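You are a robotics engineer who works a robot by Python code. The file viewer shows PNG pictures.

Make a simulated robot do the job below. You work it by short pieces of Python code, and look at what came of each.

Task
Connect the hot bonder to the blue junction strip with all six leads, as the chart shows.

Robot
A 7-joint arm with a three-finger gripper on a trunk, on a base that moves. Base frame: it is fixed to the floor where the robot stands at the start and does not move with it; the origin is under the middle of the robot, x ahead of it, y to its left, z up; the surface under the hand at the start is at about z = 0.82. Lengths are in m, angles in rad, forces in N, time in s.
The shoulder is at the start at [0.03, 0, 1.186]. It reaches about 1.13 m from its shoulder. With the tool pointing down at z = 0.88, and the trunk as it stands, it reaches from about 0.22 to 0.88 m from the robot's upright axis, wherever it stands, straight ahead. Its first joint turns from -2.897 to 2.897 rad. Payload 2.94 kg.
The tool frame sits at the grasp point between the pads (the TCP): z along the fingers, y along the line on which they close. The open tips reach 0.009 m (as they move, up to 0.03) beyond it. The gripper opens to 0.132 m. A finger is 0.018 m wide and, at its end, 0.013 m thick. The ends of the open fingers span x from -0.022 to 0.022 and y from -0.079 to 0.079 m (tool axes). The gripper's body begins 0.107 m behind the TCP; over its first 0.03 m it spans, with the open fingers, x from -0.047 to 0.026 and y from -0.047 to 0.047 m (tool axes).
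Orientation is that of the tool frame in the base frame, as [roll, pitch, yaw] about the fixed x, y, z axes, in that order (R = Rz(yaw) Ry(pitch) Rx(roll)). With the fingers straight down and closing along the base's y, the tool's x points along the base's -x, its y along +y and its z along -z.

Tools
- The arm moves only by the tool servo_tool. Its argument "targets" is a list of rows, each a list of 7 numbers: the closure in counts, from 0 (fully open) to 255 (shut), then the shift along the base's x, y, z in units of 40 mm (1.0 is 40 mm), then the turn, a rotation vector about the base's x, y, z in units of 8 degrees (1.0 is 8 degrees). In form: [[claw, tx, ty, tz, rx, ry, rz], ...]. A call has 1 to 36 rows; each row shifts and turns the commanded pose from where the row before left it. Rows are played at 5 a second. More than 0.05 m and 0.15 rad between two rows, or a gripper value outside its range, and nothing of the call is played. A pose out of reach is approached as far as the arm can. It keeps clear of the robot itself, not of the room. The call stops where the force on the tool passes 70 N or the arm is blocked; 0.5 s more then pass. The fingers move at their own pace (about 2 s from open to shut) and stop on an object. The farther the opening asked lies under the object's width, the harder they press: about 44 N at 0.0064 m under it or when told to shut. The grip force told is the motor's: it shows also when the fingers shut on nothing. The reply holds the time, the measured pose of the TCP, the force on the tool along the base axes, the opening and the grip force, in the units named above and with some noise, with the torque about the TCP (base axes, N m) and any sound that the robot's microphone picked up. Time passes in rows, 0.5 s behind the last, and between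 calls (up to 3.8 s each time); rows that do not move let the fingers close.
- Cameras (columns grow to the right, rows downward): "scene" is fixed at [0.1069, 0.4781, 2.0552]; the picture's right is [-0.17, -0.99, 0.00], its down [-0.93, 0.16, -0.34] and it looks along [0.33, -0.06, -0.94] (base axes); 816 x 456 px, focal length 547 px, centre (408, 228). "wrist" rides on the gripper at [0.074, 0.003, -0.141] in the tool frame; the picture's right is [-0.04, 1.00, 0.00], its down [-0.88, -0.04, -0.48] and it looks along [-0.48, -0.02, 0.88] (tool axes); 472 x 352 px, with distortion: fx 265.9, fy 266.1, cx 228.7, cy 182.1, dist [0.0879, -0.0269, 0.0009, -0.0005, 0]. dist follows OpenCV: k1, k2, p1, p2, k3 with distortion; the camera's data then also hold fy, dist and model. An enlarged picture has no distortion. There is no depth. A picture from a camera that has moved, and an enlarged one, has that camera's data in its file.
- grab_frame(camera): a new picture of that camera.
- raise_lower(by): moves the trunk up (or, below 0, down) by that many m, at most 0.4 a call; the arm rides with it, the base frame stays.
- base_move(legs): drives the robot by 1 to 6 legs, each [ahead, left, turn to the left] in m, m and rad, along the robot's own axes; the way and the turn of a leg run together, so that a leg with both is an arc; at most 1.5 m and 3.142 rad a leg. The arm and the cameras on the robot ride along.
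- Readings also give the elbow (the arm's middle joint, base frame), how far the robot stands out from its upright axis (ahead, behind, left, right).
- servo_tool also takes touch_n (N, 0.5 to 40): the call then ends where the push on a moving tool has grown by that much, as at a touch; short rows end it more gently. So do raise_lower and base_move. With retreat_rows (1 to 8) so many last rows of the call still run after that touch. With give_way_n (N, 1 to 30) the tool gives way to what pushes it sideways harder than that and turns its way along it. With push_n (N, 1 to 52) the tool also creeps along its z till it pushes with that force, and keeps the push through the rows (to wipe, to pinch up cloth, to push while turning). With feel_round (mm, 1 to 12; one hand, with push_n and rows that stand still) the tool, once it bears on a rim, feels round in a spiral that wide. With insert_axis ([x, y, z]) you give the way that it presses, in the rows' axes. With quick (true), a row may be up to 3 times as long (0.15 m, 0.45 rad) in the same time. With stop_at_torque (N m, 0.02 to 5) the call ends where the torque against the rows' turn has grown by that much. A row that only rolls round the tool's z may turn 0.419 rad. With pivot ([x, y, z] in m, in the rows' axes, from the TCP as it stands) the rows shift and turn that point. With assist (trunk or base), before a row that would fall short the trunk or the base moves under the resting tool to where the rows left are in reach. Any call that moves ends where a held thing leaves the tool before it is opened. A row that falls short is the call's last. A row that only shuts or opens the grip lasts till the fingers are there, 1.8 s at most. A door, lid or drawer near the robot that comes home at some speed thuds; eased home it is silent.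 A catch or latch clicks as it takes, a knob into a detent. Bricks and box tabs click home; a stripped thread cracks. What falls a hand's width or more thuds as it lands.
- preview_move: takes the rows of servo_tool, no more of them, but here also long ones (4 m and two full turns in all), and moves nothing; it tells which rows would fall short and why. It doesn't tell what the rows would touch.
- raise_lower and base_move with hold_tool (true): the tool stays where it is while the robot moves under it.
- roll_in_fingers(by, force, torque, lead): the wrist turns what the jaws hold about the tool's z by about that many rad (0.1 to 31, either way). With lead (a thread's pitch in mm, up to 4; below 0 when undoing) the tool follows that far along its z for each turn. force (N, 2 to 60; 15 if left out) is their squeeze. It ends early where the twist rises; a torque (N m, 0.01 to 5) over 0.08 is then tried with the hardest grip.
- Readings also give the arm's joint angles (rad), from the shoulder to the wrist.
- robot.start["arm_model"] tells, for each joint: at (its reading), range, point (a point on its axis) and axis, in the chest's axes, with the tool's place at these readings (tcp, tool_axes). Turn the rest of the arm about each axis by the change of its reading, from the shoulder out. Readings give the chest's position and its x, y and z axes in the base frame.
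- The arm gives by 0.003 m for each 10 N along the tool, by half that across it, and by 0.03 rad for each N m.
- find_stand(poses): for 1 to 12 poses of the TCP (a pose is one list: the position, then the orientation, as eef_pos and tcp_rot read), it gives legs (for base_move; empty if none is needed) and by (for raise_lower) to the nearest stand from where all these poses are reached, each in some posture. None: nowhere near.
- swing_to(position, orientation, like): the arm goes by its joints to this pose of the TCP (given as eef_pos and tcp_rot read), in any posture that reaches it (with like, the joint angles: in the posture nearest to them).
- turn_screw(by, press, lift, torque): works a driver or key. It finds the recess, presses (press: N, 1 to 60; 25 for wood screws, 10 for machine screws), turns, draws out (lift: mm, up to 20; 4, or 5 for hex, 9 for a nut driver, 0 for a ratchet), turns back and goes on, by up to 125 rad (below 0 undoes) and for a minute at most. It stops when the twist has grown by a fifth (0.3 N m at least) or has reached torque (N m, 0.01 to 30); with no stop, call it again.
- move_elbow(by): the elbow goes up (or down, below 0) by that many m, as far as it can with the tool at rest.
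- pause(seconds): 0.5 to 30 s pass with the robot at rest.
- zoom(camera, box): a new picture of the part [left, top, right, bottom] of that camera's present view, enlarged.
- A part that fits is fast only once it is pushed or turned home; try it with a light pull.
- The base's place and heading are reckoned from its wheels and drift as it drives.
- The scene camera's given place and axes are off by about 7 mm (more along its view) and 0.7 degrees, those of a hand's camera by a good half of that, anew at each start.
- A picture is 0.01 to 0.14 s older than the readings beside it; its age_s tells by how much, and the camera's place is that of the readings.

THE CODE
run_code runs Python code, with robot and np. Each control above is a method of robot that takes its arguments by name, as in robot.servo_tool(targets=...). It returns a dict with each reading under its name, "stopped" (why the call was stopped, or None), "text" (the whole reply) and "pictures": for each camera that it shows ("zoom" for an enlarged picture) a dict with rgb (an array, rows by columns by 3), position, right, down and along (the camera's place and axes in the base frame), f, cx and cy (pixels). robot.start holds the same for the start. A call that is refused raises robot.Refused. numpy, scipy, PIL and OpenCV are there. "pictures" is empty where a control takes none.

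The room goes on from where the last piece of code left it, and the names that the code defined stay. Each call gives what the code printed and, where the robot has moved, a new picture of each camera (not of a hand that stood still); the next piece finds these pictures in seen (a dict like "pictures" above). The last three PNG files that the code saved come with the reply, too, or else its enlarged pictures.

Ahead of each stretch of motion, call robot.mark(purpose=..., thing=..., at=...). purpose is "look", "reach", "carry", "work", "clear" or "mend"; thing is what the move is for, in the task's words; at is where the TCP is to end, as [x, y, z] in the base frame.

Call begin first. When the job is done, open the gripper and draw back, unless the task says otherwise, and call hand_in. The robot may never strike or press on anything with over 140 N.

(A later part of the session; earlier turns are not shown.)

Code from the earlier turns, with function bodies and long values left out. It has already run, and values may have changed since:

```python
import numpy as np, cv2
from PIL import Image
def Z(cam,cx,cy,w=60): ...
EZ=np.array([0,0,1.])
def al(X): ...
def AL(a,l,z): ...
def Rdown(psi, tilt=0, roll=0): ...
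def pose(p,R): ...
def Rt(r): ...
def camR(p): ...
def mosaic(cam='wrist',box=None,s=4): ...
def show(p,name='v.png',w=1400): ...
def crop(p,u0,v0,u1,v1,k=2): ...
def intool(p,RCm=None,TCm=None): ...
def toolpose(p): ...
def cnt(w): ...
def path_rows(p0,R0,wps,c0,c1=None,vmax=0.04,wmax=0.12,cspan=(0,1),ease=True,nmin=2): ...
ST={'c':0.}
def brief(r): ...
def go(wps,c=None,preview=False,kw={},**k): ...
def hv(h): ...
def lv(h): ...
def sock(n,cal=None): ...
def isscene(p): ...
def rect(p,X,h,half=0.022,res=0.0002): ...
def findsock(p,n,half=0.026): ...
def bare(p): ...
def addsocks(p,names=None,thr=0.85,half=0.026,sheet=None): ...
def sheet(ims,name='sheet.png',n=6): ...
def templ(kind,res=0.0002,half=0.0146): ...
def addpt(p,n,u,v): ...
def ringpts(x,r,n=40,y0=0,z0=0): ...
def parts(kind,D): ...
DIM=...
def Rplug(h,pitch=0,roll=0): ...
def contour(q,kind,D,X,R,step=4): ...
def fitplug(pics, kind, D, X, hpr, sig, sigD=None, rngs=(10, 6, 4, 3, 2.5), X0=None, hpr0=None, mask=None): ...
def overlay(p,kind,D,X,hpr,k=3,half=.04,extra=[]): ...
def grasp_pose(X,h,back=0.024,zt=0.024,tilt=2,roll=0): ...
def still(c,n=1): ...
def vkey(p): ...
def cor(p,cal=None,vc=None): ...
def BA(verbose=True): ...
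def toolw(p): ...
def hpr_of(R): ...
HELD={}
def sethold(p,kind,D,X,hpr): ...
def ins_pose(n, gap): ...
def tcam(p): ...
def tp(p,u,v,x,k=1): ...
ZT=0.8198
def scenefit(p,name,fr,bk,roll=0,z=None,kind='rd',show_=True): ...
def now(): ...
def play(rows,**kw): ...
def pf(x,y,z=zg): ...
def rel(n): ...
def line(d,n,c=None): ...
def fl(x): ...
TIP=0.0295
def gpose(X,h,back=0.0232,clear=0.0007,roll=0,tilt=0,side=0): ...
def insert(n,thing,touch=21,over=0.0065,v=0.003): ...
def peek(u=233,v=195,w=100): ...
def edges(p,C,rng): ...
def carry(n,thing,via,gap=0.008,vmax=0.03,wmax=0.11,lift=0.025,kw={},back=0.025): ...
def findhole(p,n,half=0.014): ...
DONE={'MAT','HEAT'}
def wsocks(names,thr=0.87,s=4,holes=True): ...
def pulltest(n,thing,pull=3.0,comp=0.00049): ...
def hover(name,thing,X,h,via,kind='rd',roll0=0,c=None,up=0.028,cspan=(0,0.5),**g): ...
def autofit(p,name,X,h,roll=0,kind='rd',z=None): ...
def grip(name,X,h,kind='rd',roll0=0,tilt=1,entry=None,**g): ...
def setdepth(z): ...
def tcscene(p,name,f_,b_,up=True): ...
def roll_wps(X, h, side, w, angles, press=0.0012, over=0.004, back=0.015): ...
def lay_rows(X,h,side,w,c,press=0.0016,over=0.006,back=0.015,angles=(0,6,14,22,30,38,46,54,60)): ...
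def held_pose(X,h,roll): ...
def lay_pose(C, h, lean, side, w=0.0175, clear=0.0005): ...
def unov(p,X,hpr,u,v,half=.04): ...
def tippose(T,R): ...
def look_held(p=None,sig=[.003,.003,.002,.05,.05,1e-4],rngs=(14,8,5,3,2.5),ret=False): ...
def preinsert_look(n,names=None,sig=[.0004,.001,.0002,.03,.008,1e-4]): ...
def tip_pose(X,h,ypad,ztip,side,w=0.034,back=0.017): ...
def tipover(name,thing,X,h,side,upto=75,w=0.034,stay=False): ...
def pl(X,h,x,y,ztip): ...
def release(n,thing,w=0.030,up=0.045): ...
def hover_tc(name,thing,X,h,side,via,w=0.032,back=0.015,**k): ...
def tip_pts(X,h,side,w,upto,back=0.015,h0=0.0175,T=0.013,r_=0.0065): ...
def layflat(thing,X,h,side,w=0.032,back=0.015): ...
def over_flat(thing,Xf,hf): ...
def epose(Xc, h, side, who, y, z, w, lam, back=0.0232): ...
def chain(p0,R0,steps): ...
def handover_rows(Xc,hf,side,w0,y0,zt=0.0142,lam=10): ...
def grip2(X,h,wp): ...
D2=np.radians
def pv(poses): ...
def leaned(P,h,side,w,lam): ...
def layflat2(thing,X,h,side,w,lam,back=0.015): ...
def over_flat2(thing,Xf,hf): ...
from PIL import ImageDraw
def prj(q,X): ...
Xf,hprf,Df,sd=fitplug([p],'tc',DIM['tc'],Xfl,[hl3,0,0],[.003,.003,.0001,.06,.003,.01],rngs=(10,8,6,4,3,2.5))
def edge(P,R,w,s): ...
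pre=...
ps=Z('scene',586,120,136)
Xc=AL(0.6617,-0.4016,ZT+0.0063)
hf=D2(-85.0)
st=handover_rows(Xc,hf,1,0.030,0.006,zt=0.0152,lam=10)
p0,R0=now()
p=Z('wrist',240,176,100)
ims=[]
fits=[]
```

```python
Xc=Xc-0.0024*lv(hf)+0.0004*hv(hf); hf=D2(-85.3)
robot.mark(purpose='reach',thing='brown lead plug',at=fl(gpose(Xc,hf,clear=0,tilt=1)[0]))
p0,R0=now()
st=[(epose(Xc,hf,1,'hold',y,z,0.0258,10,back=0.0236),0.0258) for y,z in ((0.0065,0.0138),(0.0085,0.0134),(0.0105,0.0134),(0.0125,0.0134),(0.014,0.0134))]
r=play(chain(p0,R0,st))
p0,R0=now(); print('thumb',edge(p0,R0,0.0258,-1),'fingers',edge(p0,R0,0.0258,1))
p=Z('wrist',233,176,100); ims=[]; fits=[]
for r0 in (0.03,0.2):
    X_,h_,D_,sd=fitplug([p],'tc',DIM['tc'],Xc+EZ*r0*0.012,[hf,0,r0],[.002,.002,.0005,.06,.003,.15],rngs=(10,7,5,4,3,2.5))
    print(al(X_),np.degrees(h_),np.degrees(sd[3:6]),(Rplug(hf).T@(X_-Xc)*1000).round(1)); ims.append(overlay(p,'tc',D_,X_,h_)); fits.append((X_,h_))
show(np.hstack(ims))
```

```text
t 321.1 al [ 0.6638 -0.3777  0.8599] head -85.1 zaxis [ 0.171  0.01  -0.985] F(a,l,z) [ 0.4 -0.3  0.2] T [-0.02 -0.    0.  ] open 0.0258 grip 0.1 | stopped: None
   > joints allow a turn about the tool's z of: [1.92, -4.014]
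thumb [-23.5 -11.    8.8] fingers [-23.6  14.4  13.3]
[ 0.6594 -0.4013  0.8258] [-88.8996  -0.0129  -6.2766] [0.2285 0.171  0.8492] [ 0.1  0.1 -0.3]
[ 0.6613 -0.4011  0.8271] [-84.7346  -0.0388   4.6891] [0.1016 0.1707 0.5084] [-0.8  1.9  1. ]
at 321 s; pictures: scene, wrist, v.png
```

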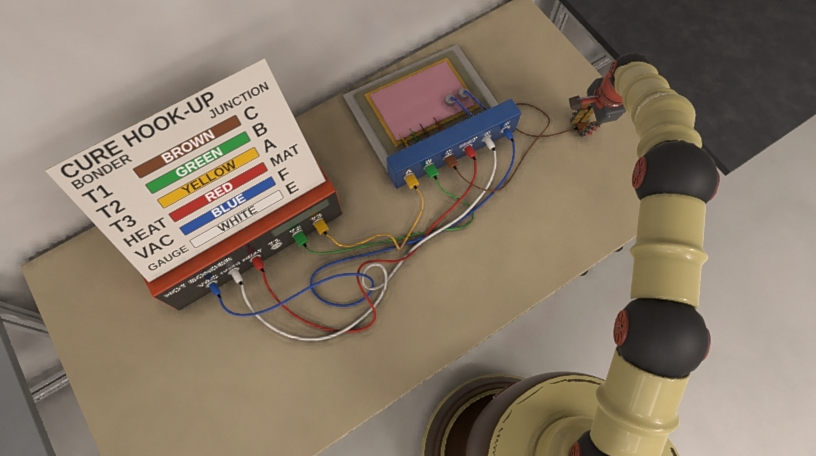

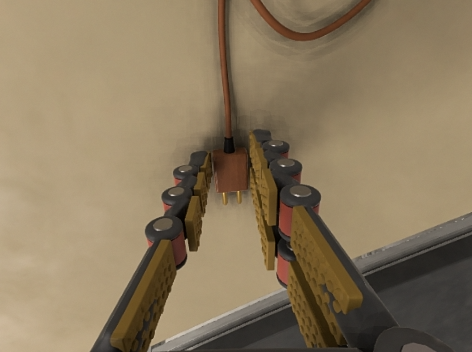

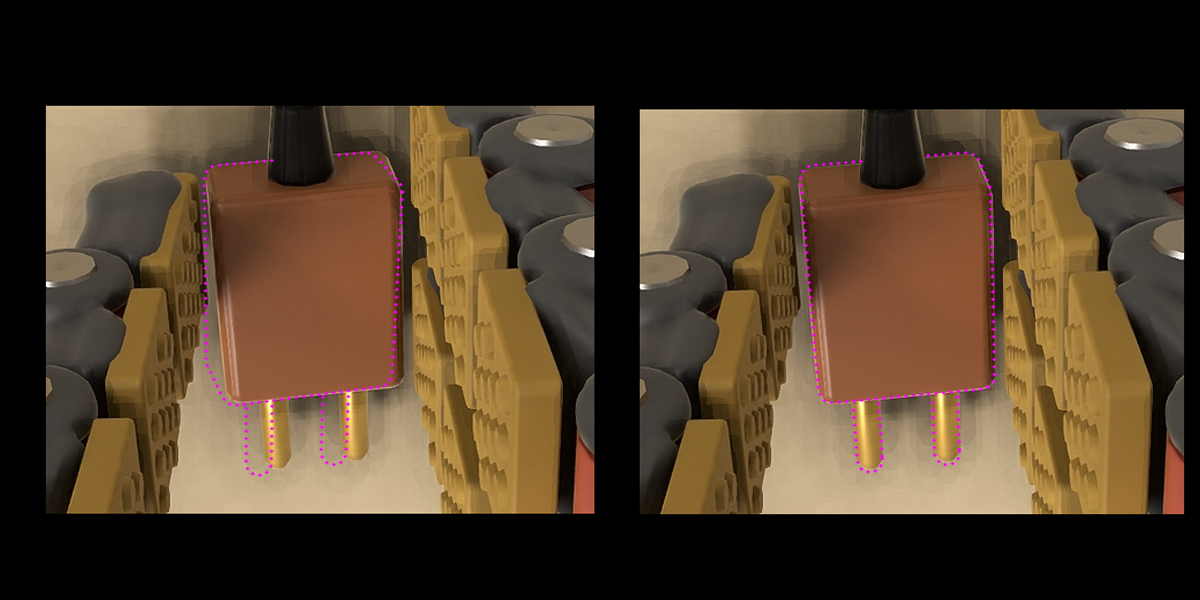

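```python
Xg,hg=fits[1][0],fits[1][1][0]; rl=3.5
Xg=Xg+0.5*(now()[0]-toolw(p)[0])*[1,1,0]
Gp,Rg=gpose(Xg,hg,back=0.0238,clear=0,roll=rl,tilt=1); p0,R0=now()
wp=[gpose(Xg,hg,back=0.0238,clear=0.004,roll=6.5,tilt=0.5),(Gp+0.0014*EZ,Rg)]
print([(Rplug(hg).T@(P+R[:,2]*TIP-Xg)*1000).round(1) for P,R in [(p0,R0)]+wp+[(Gp,Rg)]])
rows=path_rows(p0,R0,wp,ST['c'],vmax=0.004,wmax=0.05,ease=False)+line(-0.004*EZ,3)
r=play(rows,touch_n=2.5); t=now()[0]; print('   off the planned grip pose, mm',(Rplug(hg).T@(t-Gp)*1000).round(1))
if t[2]-Gp[2]<0.0022:
    r=play(still(255,2)); t,R=now(); x=R.T@(Xg-t)*[1,0,1]; print('   expected in hand',(x*1000).round(1))
    HELD.update(kind='tc',D=DIM['tc'],x=x,R=R.T@Rplug(hg,0,D2(4.5)))
    show(look_held(sig=[.002,.002,.0005,.05,.006,1e-4]))
```

```text
[array([-22.7,   0. ,   3.6]), array([-23.8,   0. ,  -0.2]), array([-23.7,   0.3,  -3.9]), array([-23.7,   0.3,  -5.3])]
t 323.4 al [ 0.6668 -0.3761  0.8505] head -84.7 zaxis [ 0.061 -0.011 -0.998] F(a,l,z) [-0.5  0.9  2.3] T [ 0.04  0.02 -0.02] open 0.0258 grip 0.1 | stopped: stopped in row 6: the force on the tool changed by as much as was asked; the commanded pose now lies on the row's line, as far along as the tool got
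   > joints allow a turn about the tool's z of: [1.745, -4.014]
   > stopped in row 6: the force on the tool changed by as much as was asked; the commanded pose now lies on the row's line, as far along as the tool got
   off the planned grip pose, mm [-1.1 -1.2 -0.7]
t 324.8 al [ 0.6671 -0.3766  0.8506] head -84.8 zaxis [ 0.06  -0.009 -0.998] F(a,l,z) [0.3 0.3 0.8] T [0.01 0.02 0.01] open 0.0245 grip 44.6 | stopped: None
   > mean force: [-0.55, 0.25, 0.71]
   > joints allow a turn about the tool's z of: [1.745, -4.014]
   expected in hand [-24.6   0.   24. ]
in hand mm [-24.   -0.4  25. ] axis [-1.     0.002  0.018] side [0.003 0.998 0.06 ]
   plug at [ 0.6604 -0.4011  0.827 ] [-84.7  -0.2  -0.1] sd [0.17 0.03 0.28] [0.1 0.3 0.6]
at 325 s; pictures: scene, wrist, v.png
```

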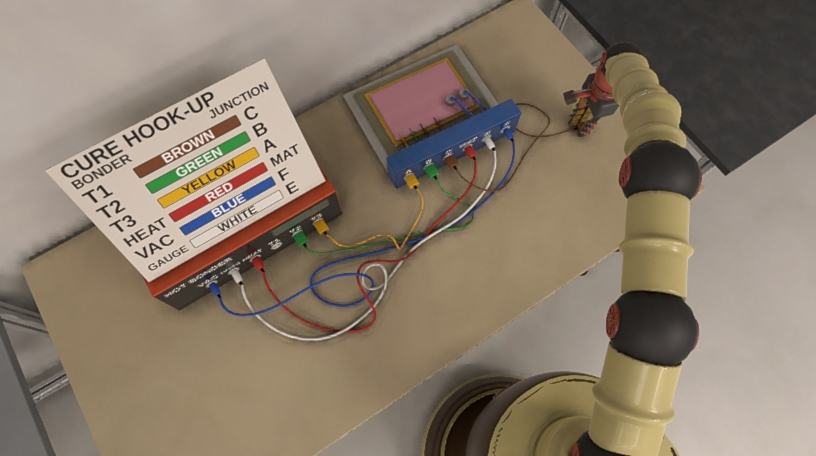

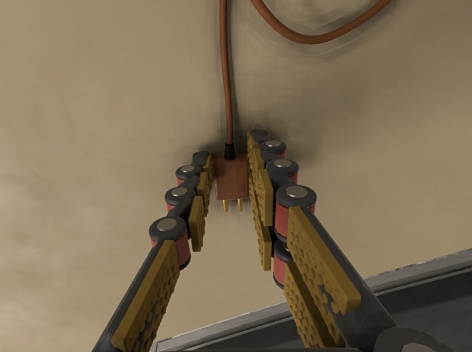

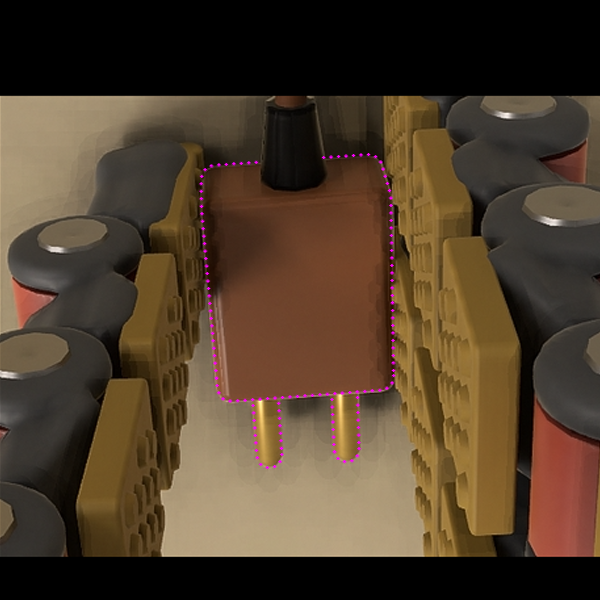

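```python
setdepth(0.0246)
pc=Z('scene',310,275,200); q=cor(pc)
im=Image.fromarray(pc['rgb']).copy(); d=ImageDraw.Draw(im)
Pi,Ri=ins_pose('T1',0.008)
for back,col in ((0,'cyan'),(0.02,'magenta')):
    for poly in ([(-.022,.012),(.022,.012),(.022,.025),(-.022,.025)],[(-.009,-.012),(.009,-.012),(.009,-.025),(-.009,-.025)]):
        d.polygon([prj(q,Pi-back*hv(sock('T1')[1])+Ri@np.array([x,y,TIP])) for x,y in poly],outline=col)
im.save('c.png'); print(al(Pi),Ri[:,2])
```

```text
[0.7409 0.4306 0.8888] [-0.0084  0.0619 -0.998 ]
at 325 s; pictures: c.png
```

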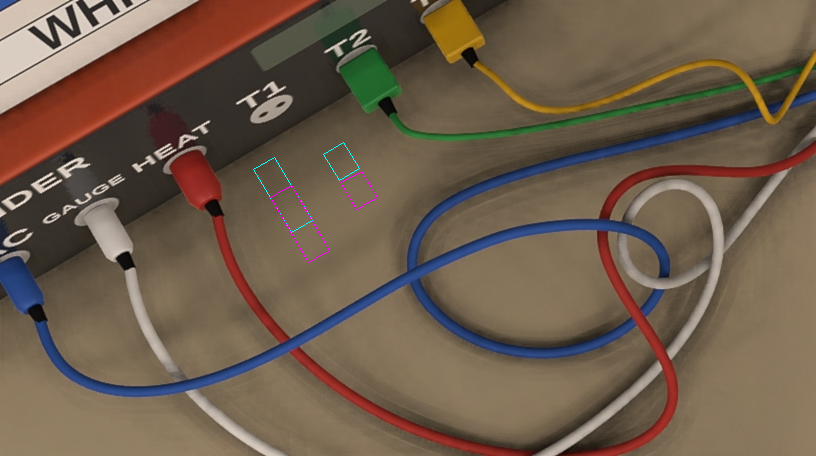

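```python
via=[(AL(0.62,-0.355,0.95),Rdown(D2(-80))),(AL(0.535,-0.26,1.08),Rdown(D2(-62))),(AL(0.50,-0.01,1.15),Rdown(D2(-30))),(AL(0.545,0.25,1.12),Rdown(D2(2))),(AL(0.675,0.41,1.0),Rdown(D2(22)))]
r=carry('T1','brown lead',via,gap=0.008,vmax=0.035,wmax=0.11,back=0.018)
if r is not None:
    im=preinsert_look('T1'); show(im)
```

```text
t 333.1 al [0.7335 0.4297 0.8929] head 24.2 zaxis [-0.011  0.066 -0.998] F(a,l,z) [0.  0.1 0.1] T [0.   0.03 0.  ] open 0.0245 grip 43.8 | stopped: None
   > joints allow a turn about the tool's z of: [2.618, -3.142]
t 333.9 al [0.7414 0.4297 0.8885] head 24.2 zaxis [-0.011  0.066 -0.998] F(a,l,z) [-0.2  0.5  1.2] T [ 0.02  0.02 -0.02] open 0.0245 grip 43.7 | stopped: None
   > joints allow a turn about the tool's z of: [2.618, -3.142]
rows 37 q [-0.354, 0.709, 0.442, 1.159, 0.079, 0.789, 0.284]
[('T1', 0.91)]
in hand mm [-24.1  -0.5  24.8] axis [-1.    -0.011  0.024] side [-0.01   0.999  0.038]
   plug at [0.7671 0.4313 0.8641] [23.7 -0.5  1.5] sd [0.12 0.05 0.17] [0.1 0.4 0.7]
   tip vs T1 in,left,up mm [-6.  -1.  -0.6] angles [-0.7 -0.5  1.5]
at 334 s; pictures: scene, wrist, v.png
```

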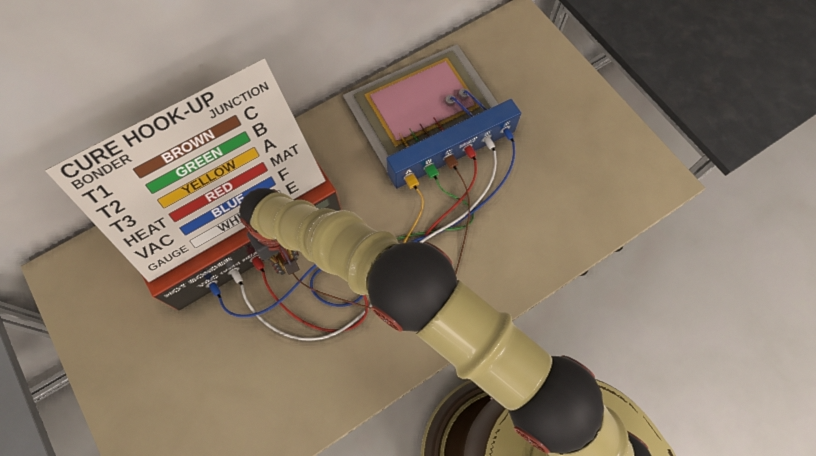

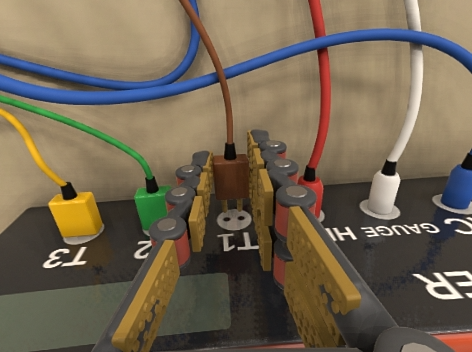

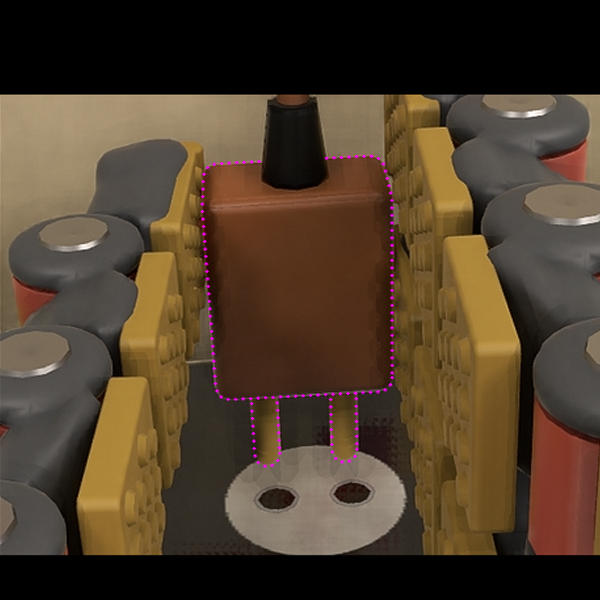

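```python
setdepth(0.0246); rel('T1')
r=insert('T1','brown lead',over=0.006,touch=21)
print('snap' in r['text'], r['wrist_force'])
```

```text
tip vs T1 in,left,up mm [-6.1 -1.  -0.4] angles [-0.7 -0.5  1.5]
t 336.8 al [0.7632 0.4309 0.888 ] head 25.2 zaxis [ 0.009  0.047 -0.999] F(a,l,z) [-9.2 -0.5  2. ] T [ 0.12  0.19 -0.03] open 0.0245 grip 43.8 | stopped: None
   > joints allow a turn about the tool's z of: [2.618, -3.316]
   > heard: snap
[]
   tip vs T1 in,left,up mm [14.8 -0.3 -0.4] angles [0.2 0.2 0. ]
True [-8.2, -4.2, 2.0]
at 337 s; pictures: scene, wrist, v.png
```

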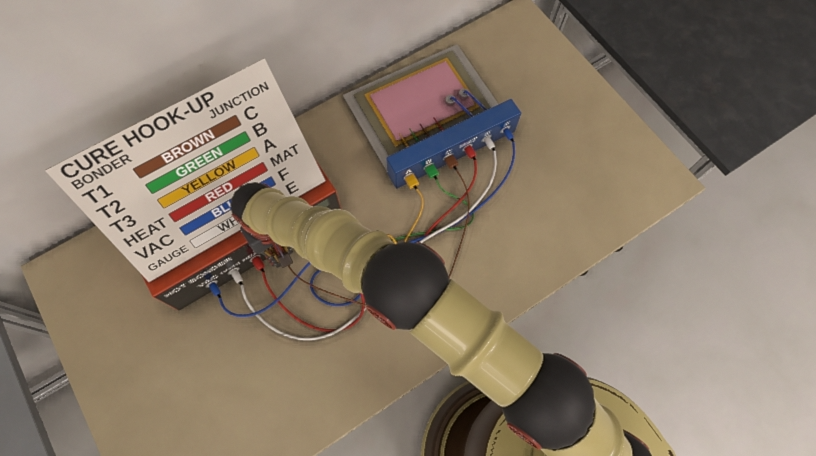

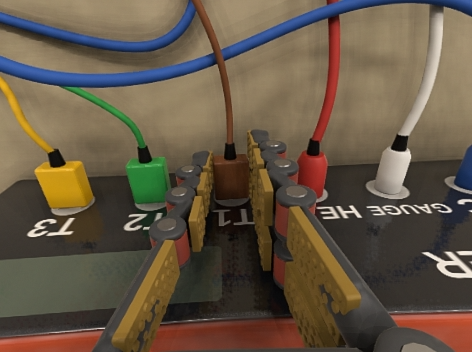

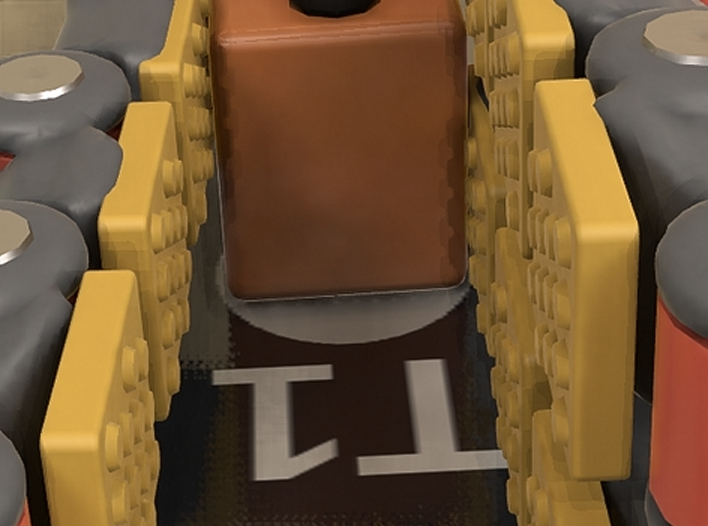

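```python
DONE.add('T1')
r=pulltest('T1','brown lead',pull=3.5,comp=0.00047)
m=mosaic('wrist',box=[0,130,472,260],s=4); show(m,'m.png',w=1800)
```

```text
t 337.8 al [0.7628 0.431  0.8879] head 25.0 zaxis [ 0.019  0.051 -0.999] F(a,l,z) [ 3.4 -1.  -2.8] T [ 0.07  0.07 -0.08] open 0.0245 grip 43.6 | stopped: None
   > mean force: [2.92, -0.45, -2.73]
   > joints allow a turn about the tool's z of: [2.618, -3.316]
   tip vs T1 in,left,up mm [14.6 -0.2 -0.1] angles [0.1 0.9 0. ]
at 338 s; pictures: scene, wrist, m.png
```

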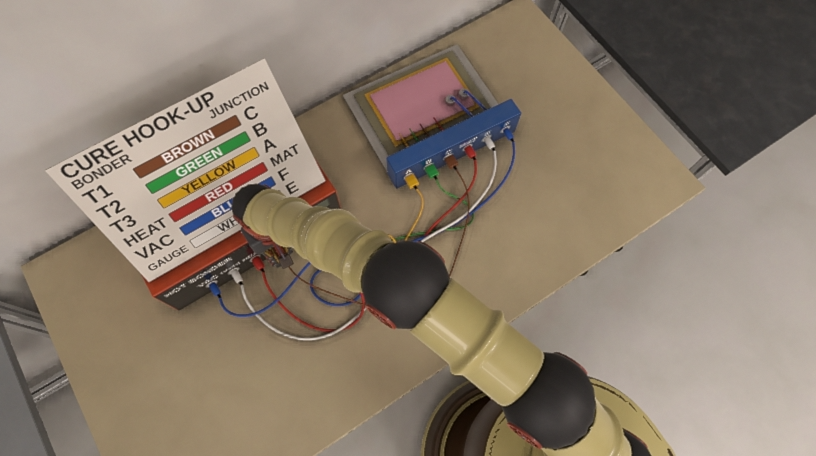

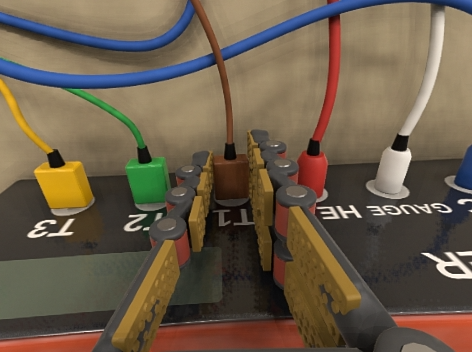

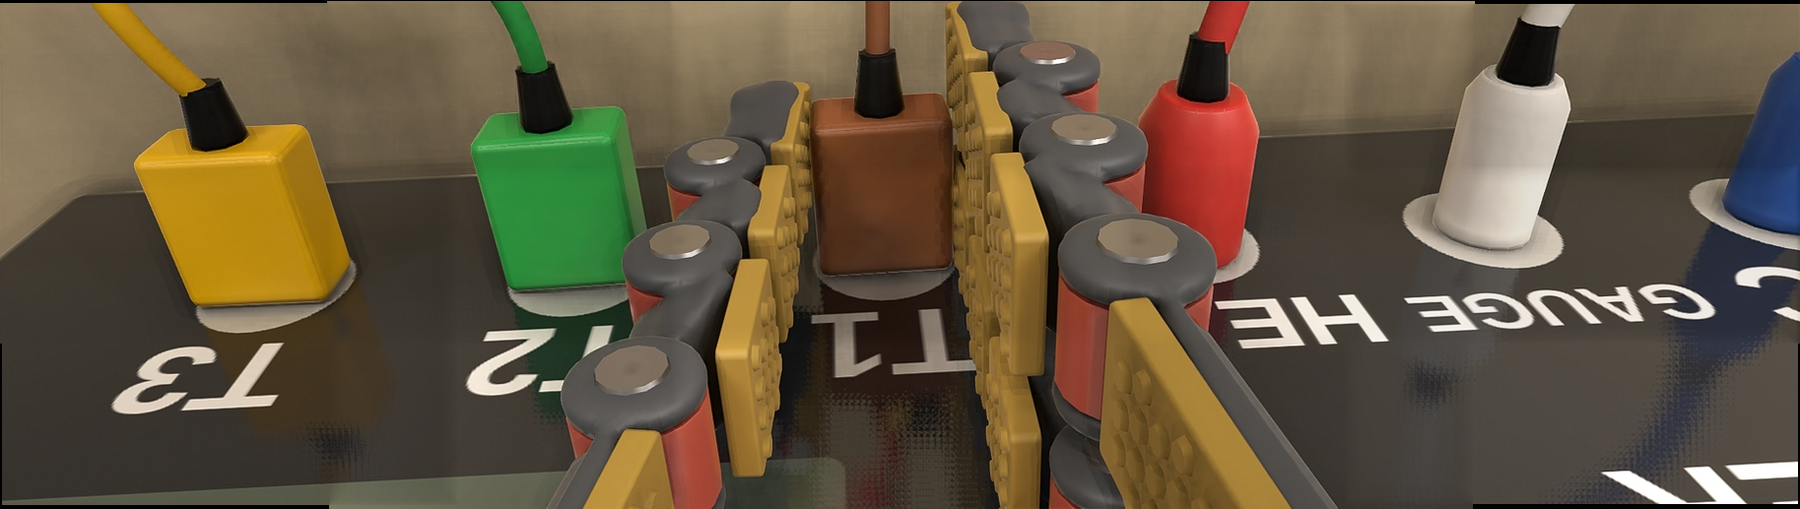

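```python
p0,R0=now(); ax=-R0[:,2]; h=sock('T1')[1]; end=AL(0.43,0.38,1.06)
robot.mark(purpose='clear',thing='brown lead',at=fl(end))
c1=cnt(0.031)
rows=still(c1,1)+path_rows(p0,R0,[(p0+0.02*ax-0.002*hv(h),R0),(p0+0.06*ax-0.012*hv(h),R0),(AL(0.68,0.42,1.02),Rdown(h)),(end,Rdown(h))],c1,0,vmax=0.035,cspan=(0.4,0.95))
t_=robot.preview_move(targets=rows)['text']; print(len(rows),t_)
if 'every row' in t_:
    r=play(rows)
    a=Z('scene',270,258,150); b=Z('scene',460,160,150)
    show(np.vstack([a['rgb'],b['rgb']]),'panels.png'); show(Z('scene',370,225,400),'all.png'); show(Z('scene',190,170,330),'chart.png')
```

```text
15 every row is in reach
t 342.1 al [0.4298 0.3806 1.0604] head 24.2 zaxis [ 0.002 -0.003 -1.   ] F(a,l,z) [-0.3  0.3  0.4] T [-0.01 -0.02 -0.01] open 0.1317 grip 0.1 | stopped: None
   > joints allow a turn about the tool's z of: [2.443, -3.491]
at 342 s; pictures: scene, wrist, panels.png, all.png, chart.png
```

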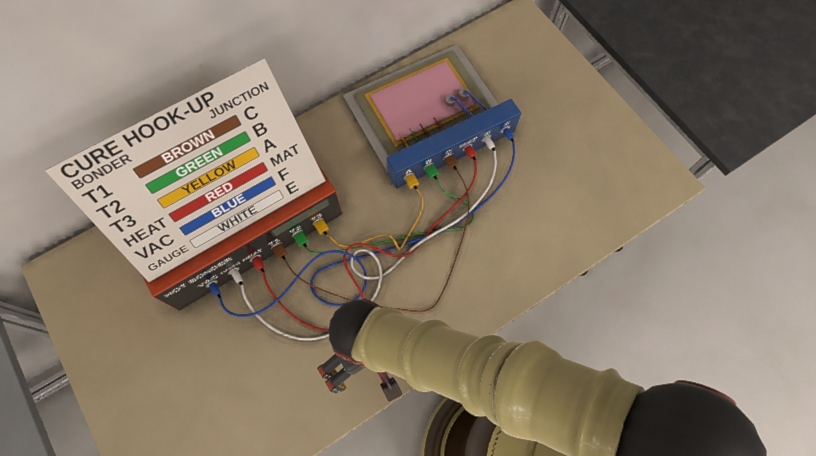

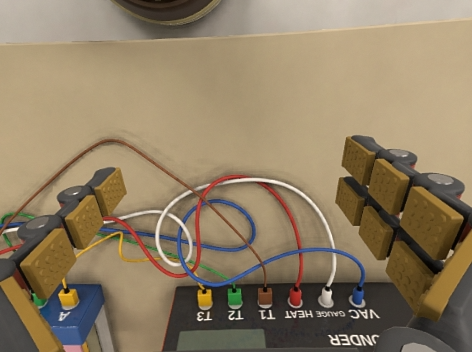

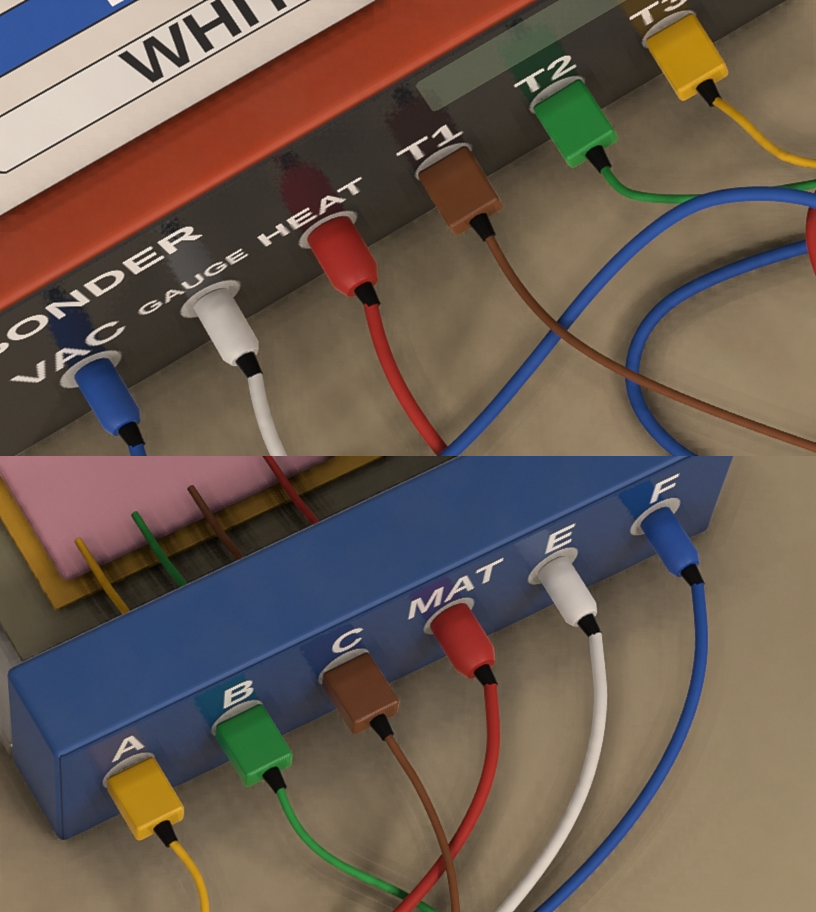

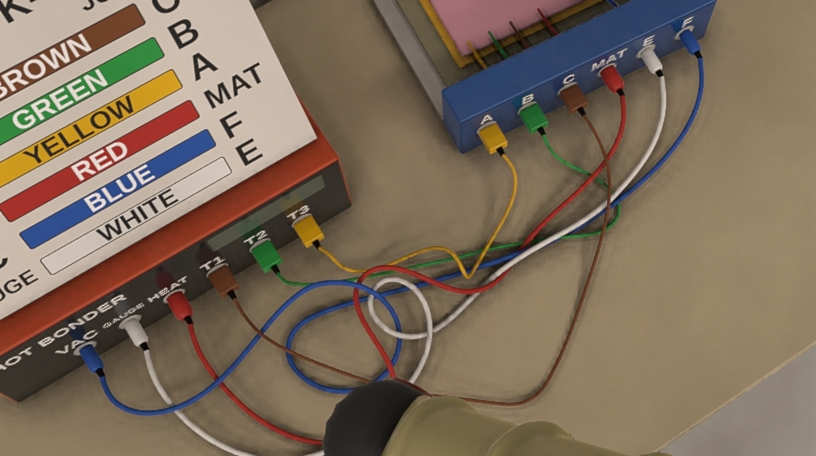

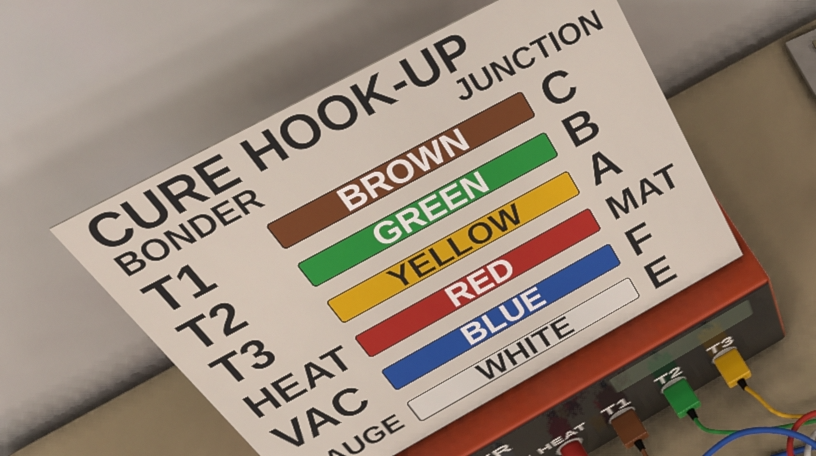

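```python
r=robot.pause(seconds=4); print([l for l in r['text'].split('\n') if 'heard' in l])
a2=Z('scene',272,256,160); b2=Z('scene',460,160,150)
show(np.vstack([a2['rgb'],b2['rgb']]),'panels.png')
s0=robot.start['pictures']['scene']['rgb']; s1=robot.grab_frame(camera='scene')['pictures']['scene']['rgb']
show(np.vstack([s0,s1]),'cmp.png')
```

```text
[]
at 346 s; pictures: scene, wrist, panels.png, cmp.png
```

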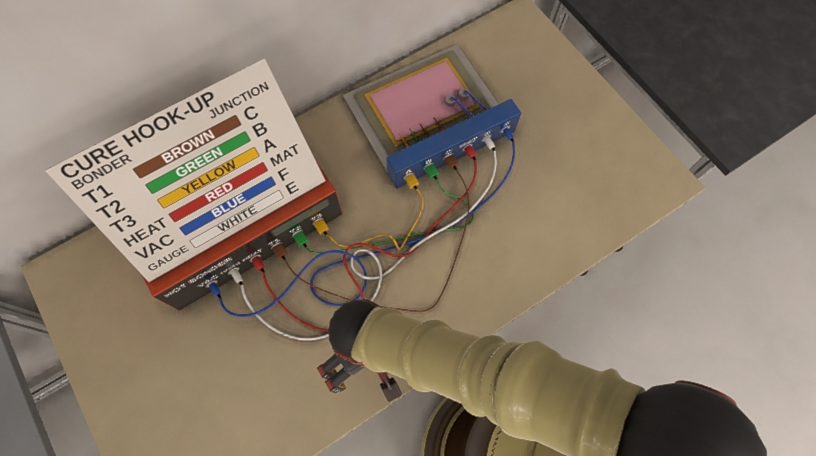

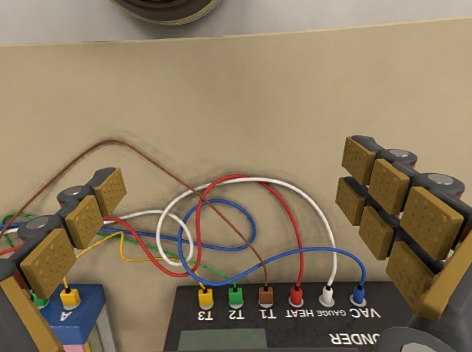

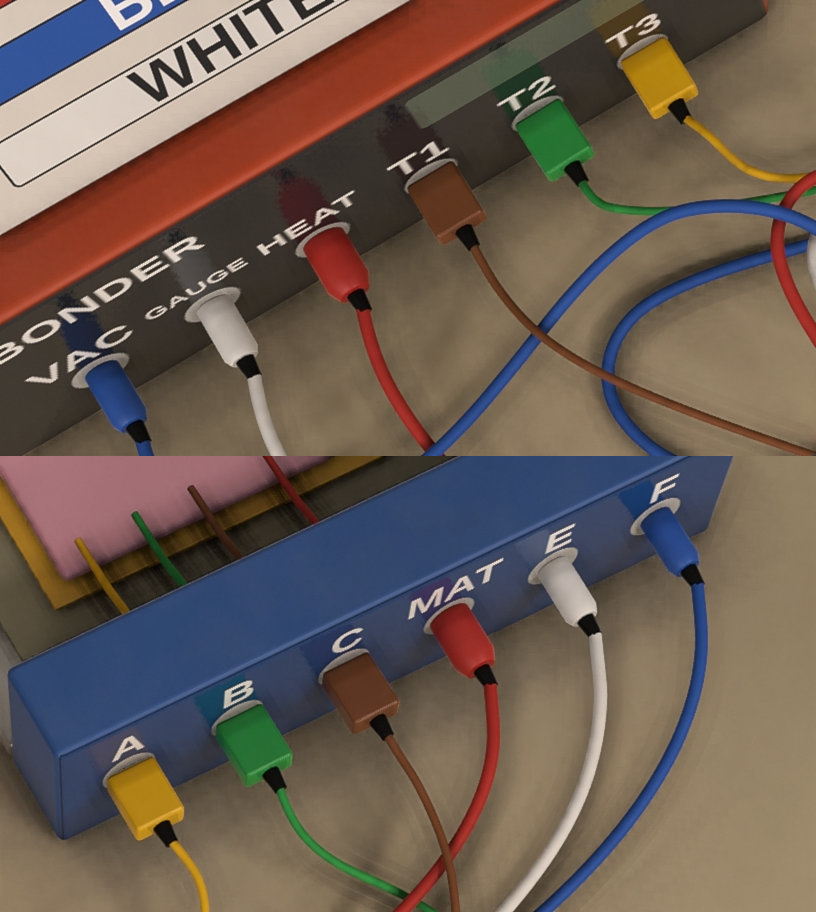

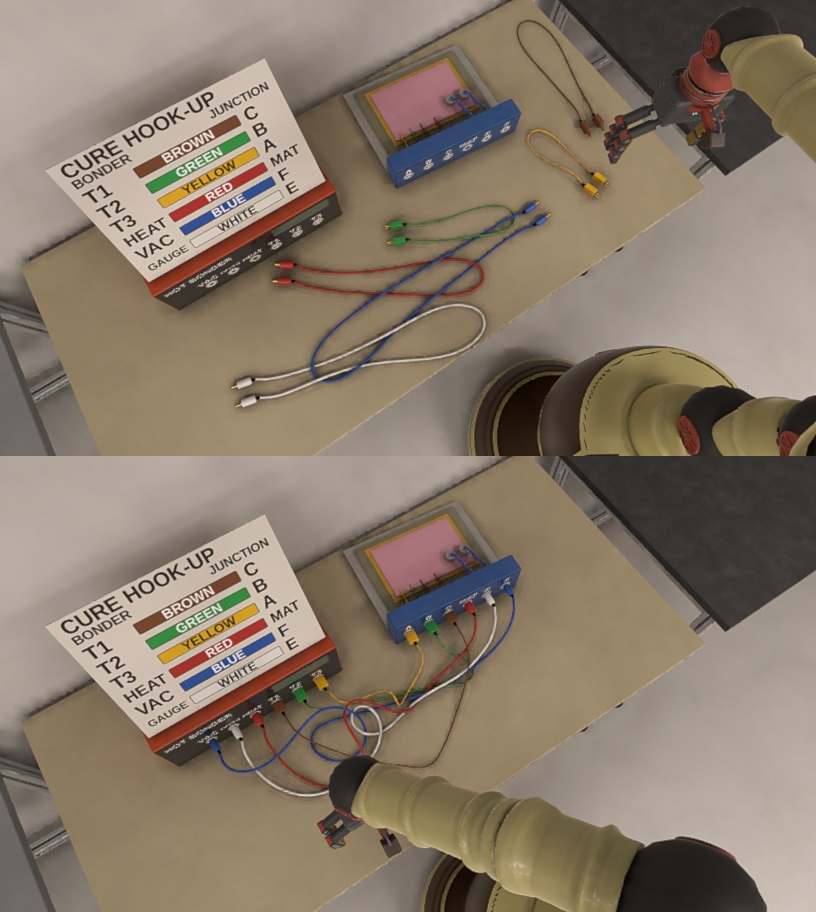

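Request:
hand_in()

```text
Handed in.
```

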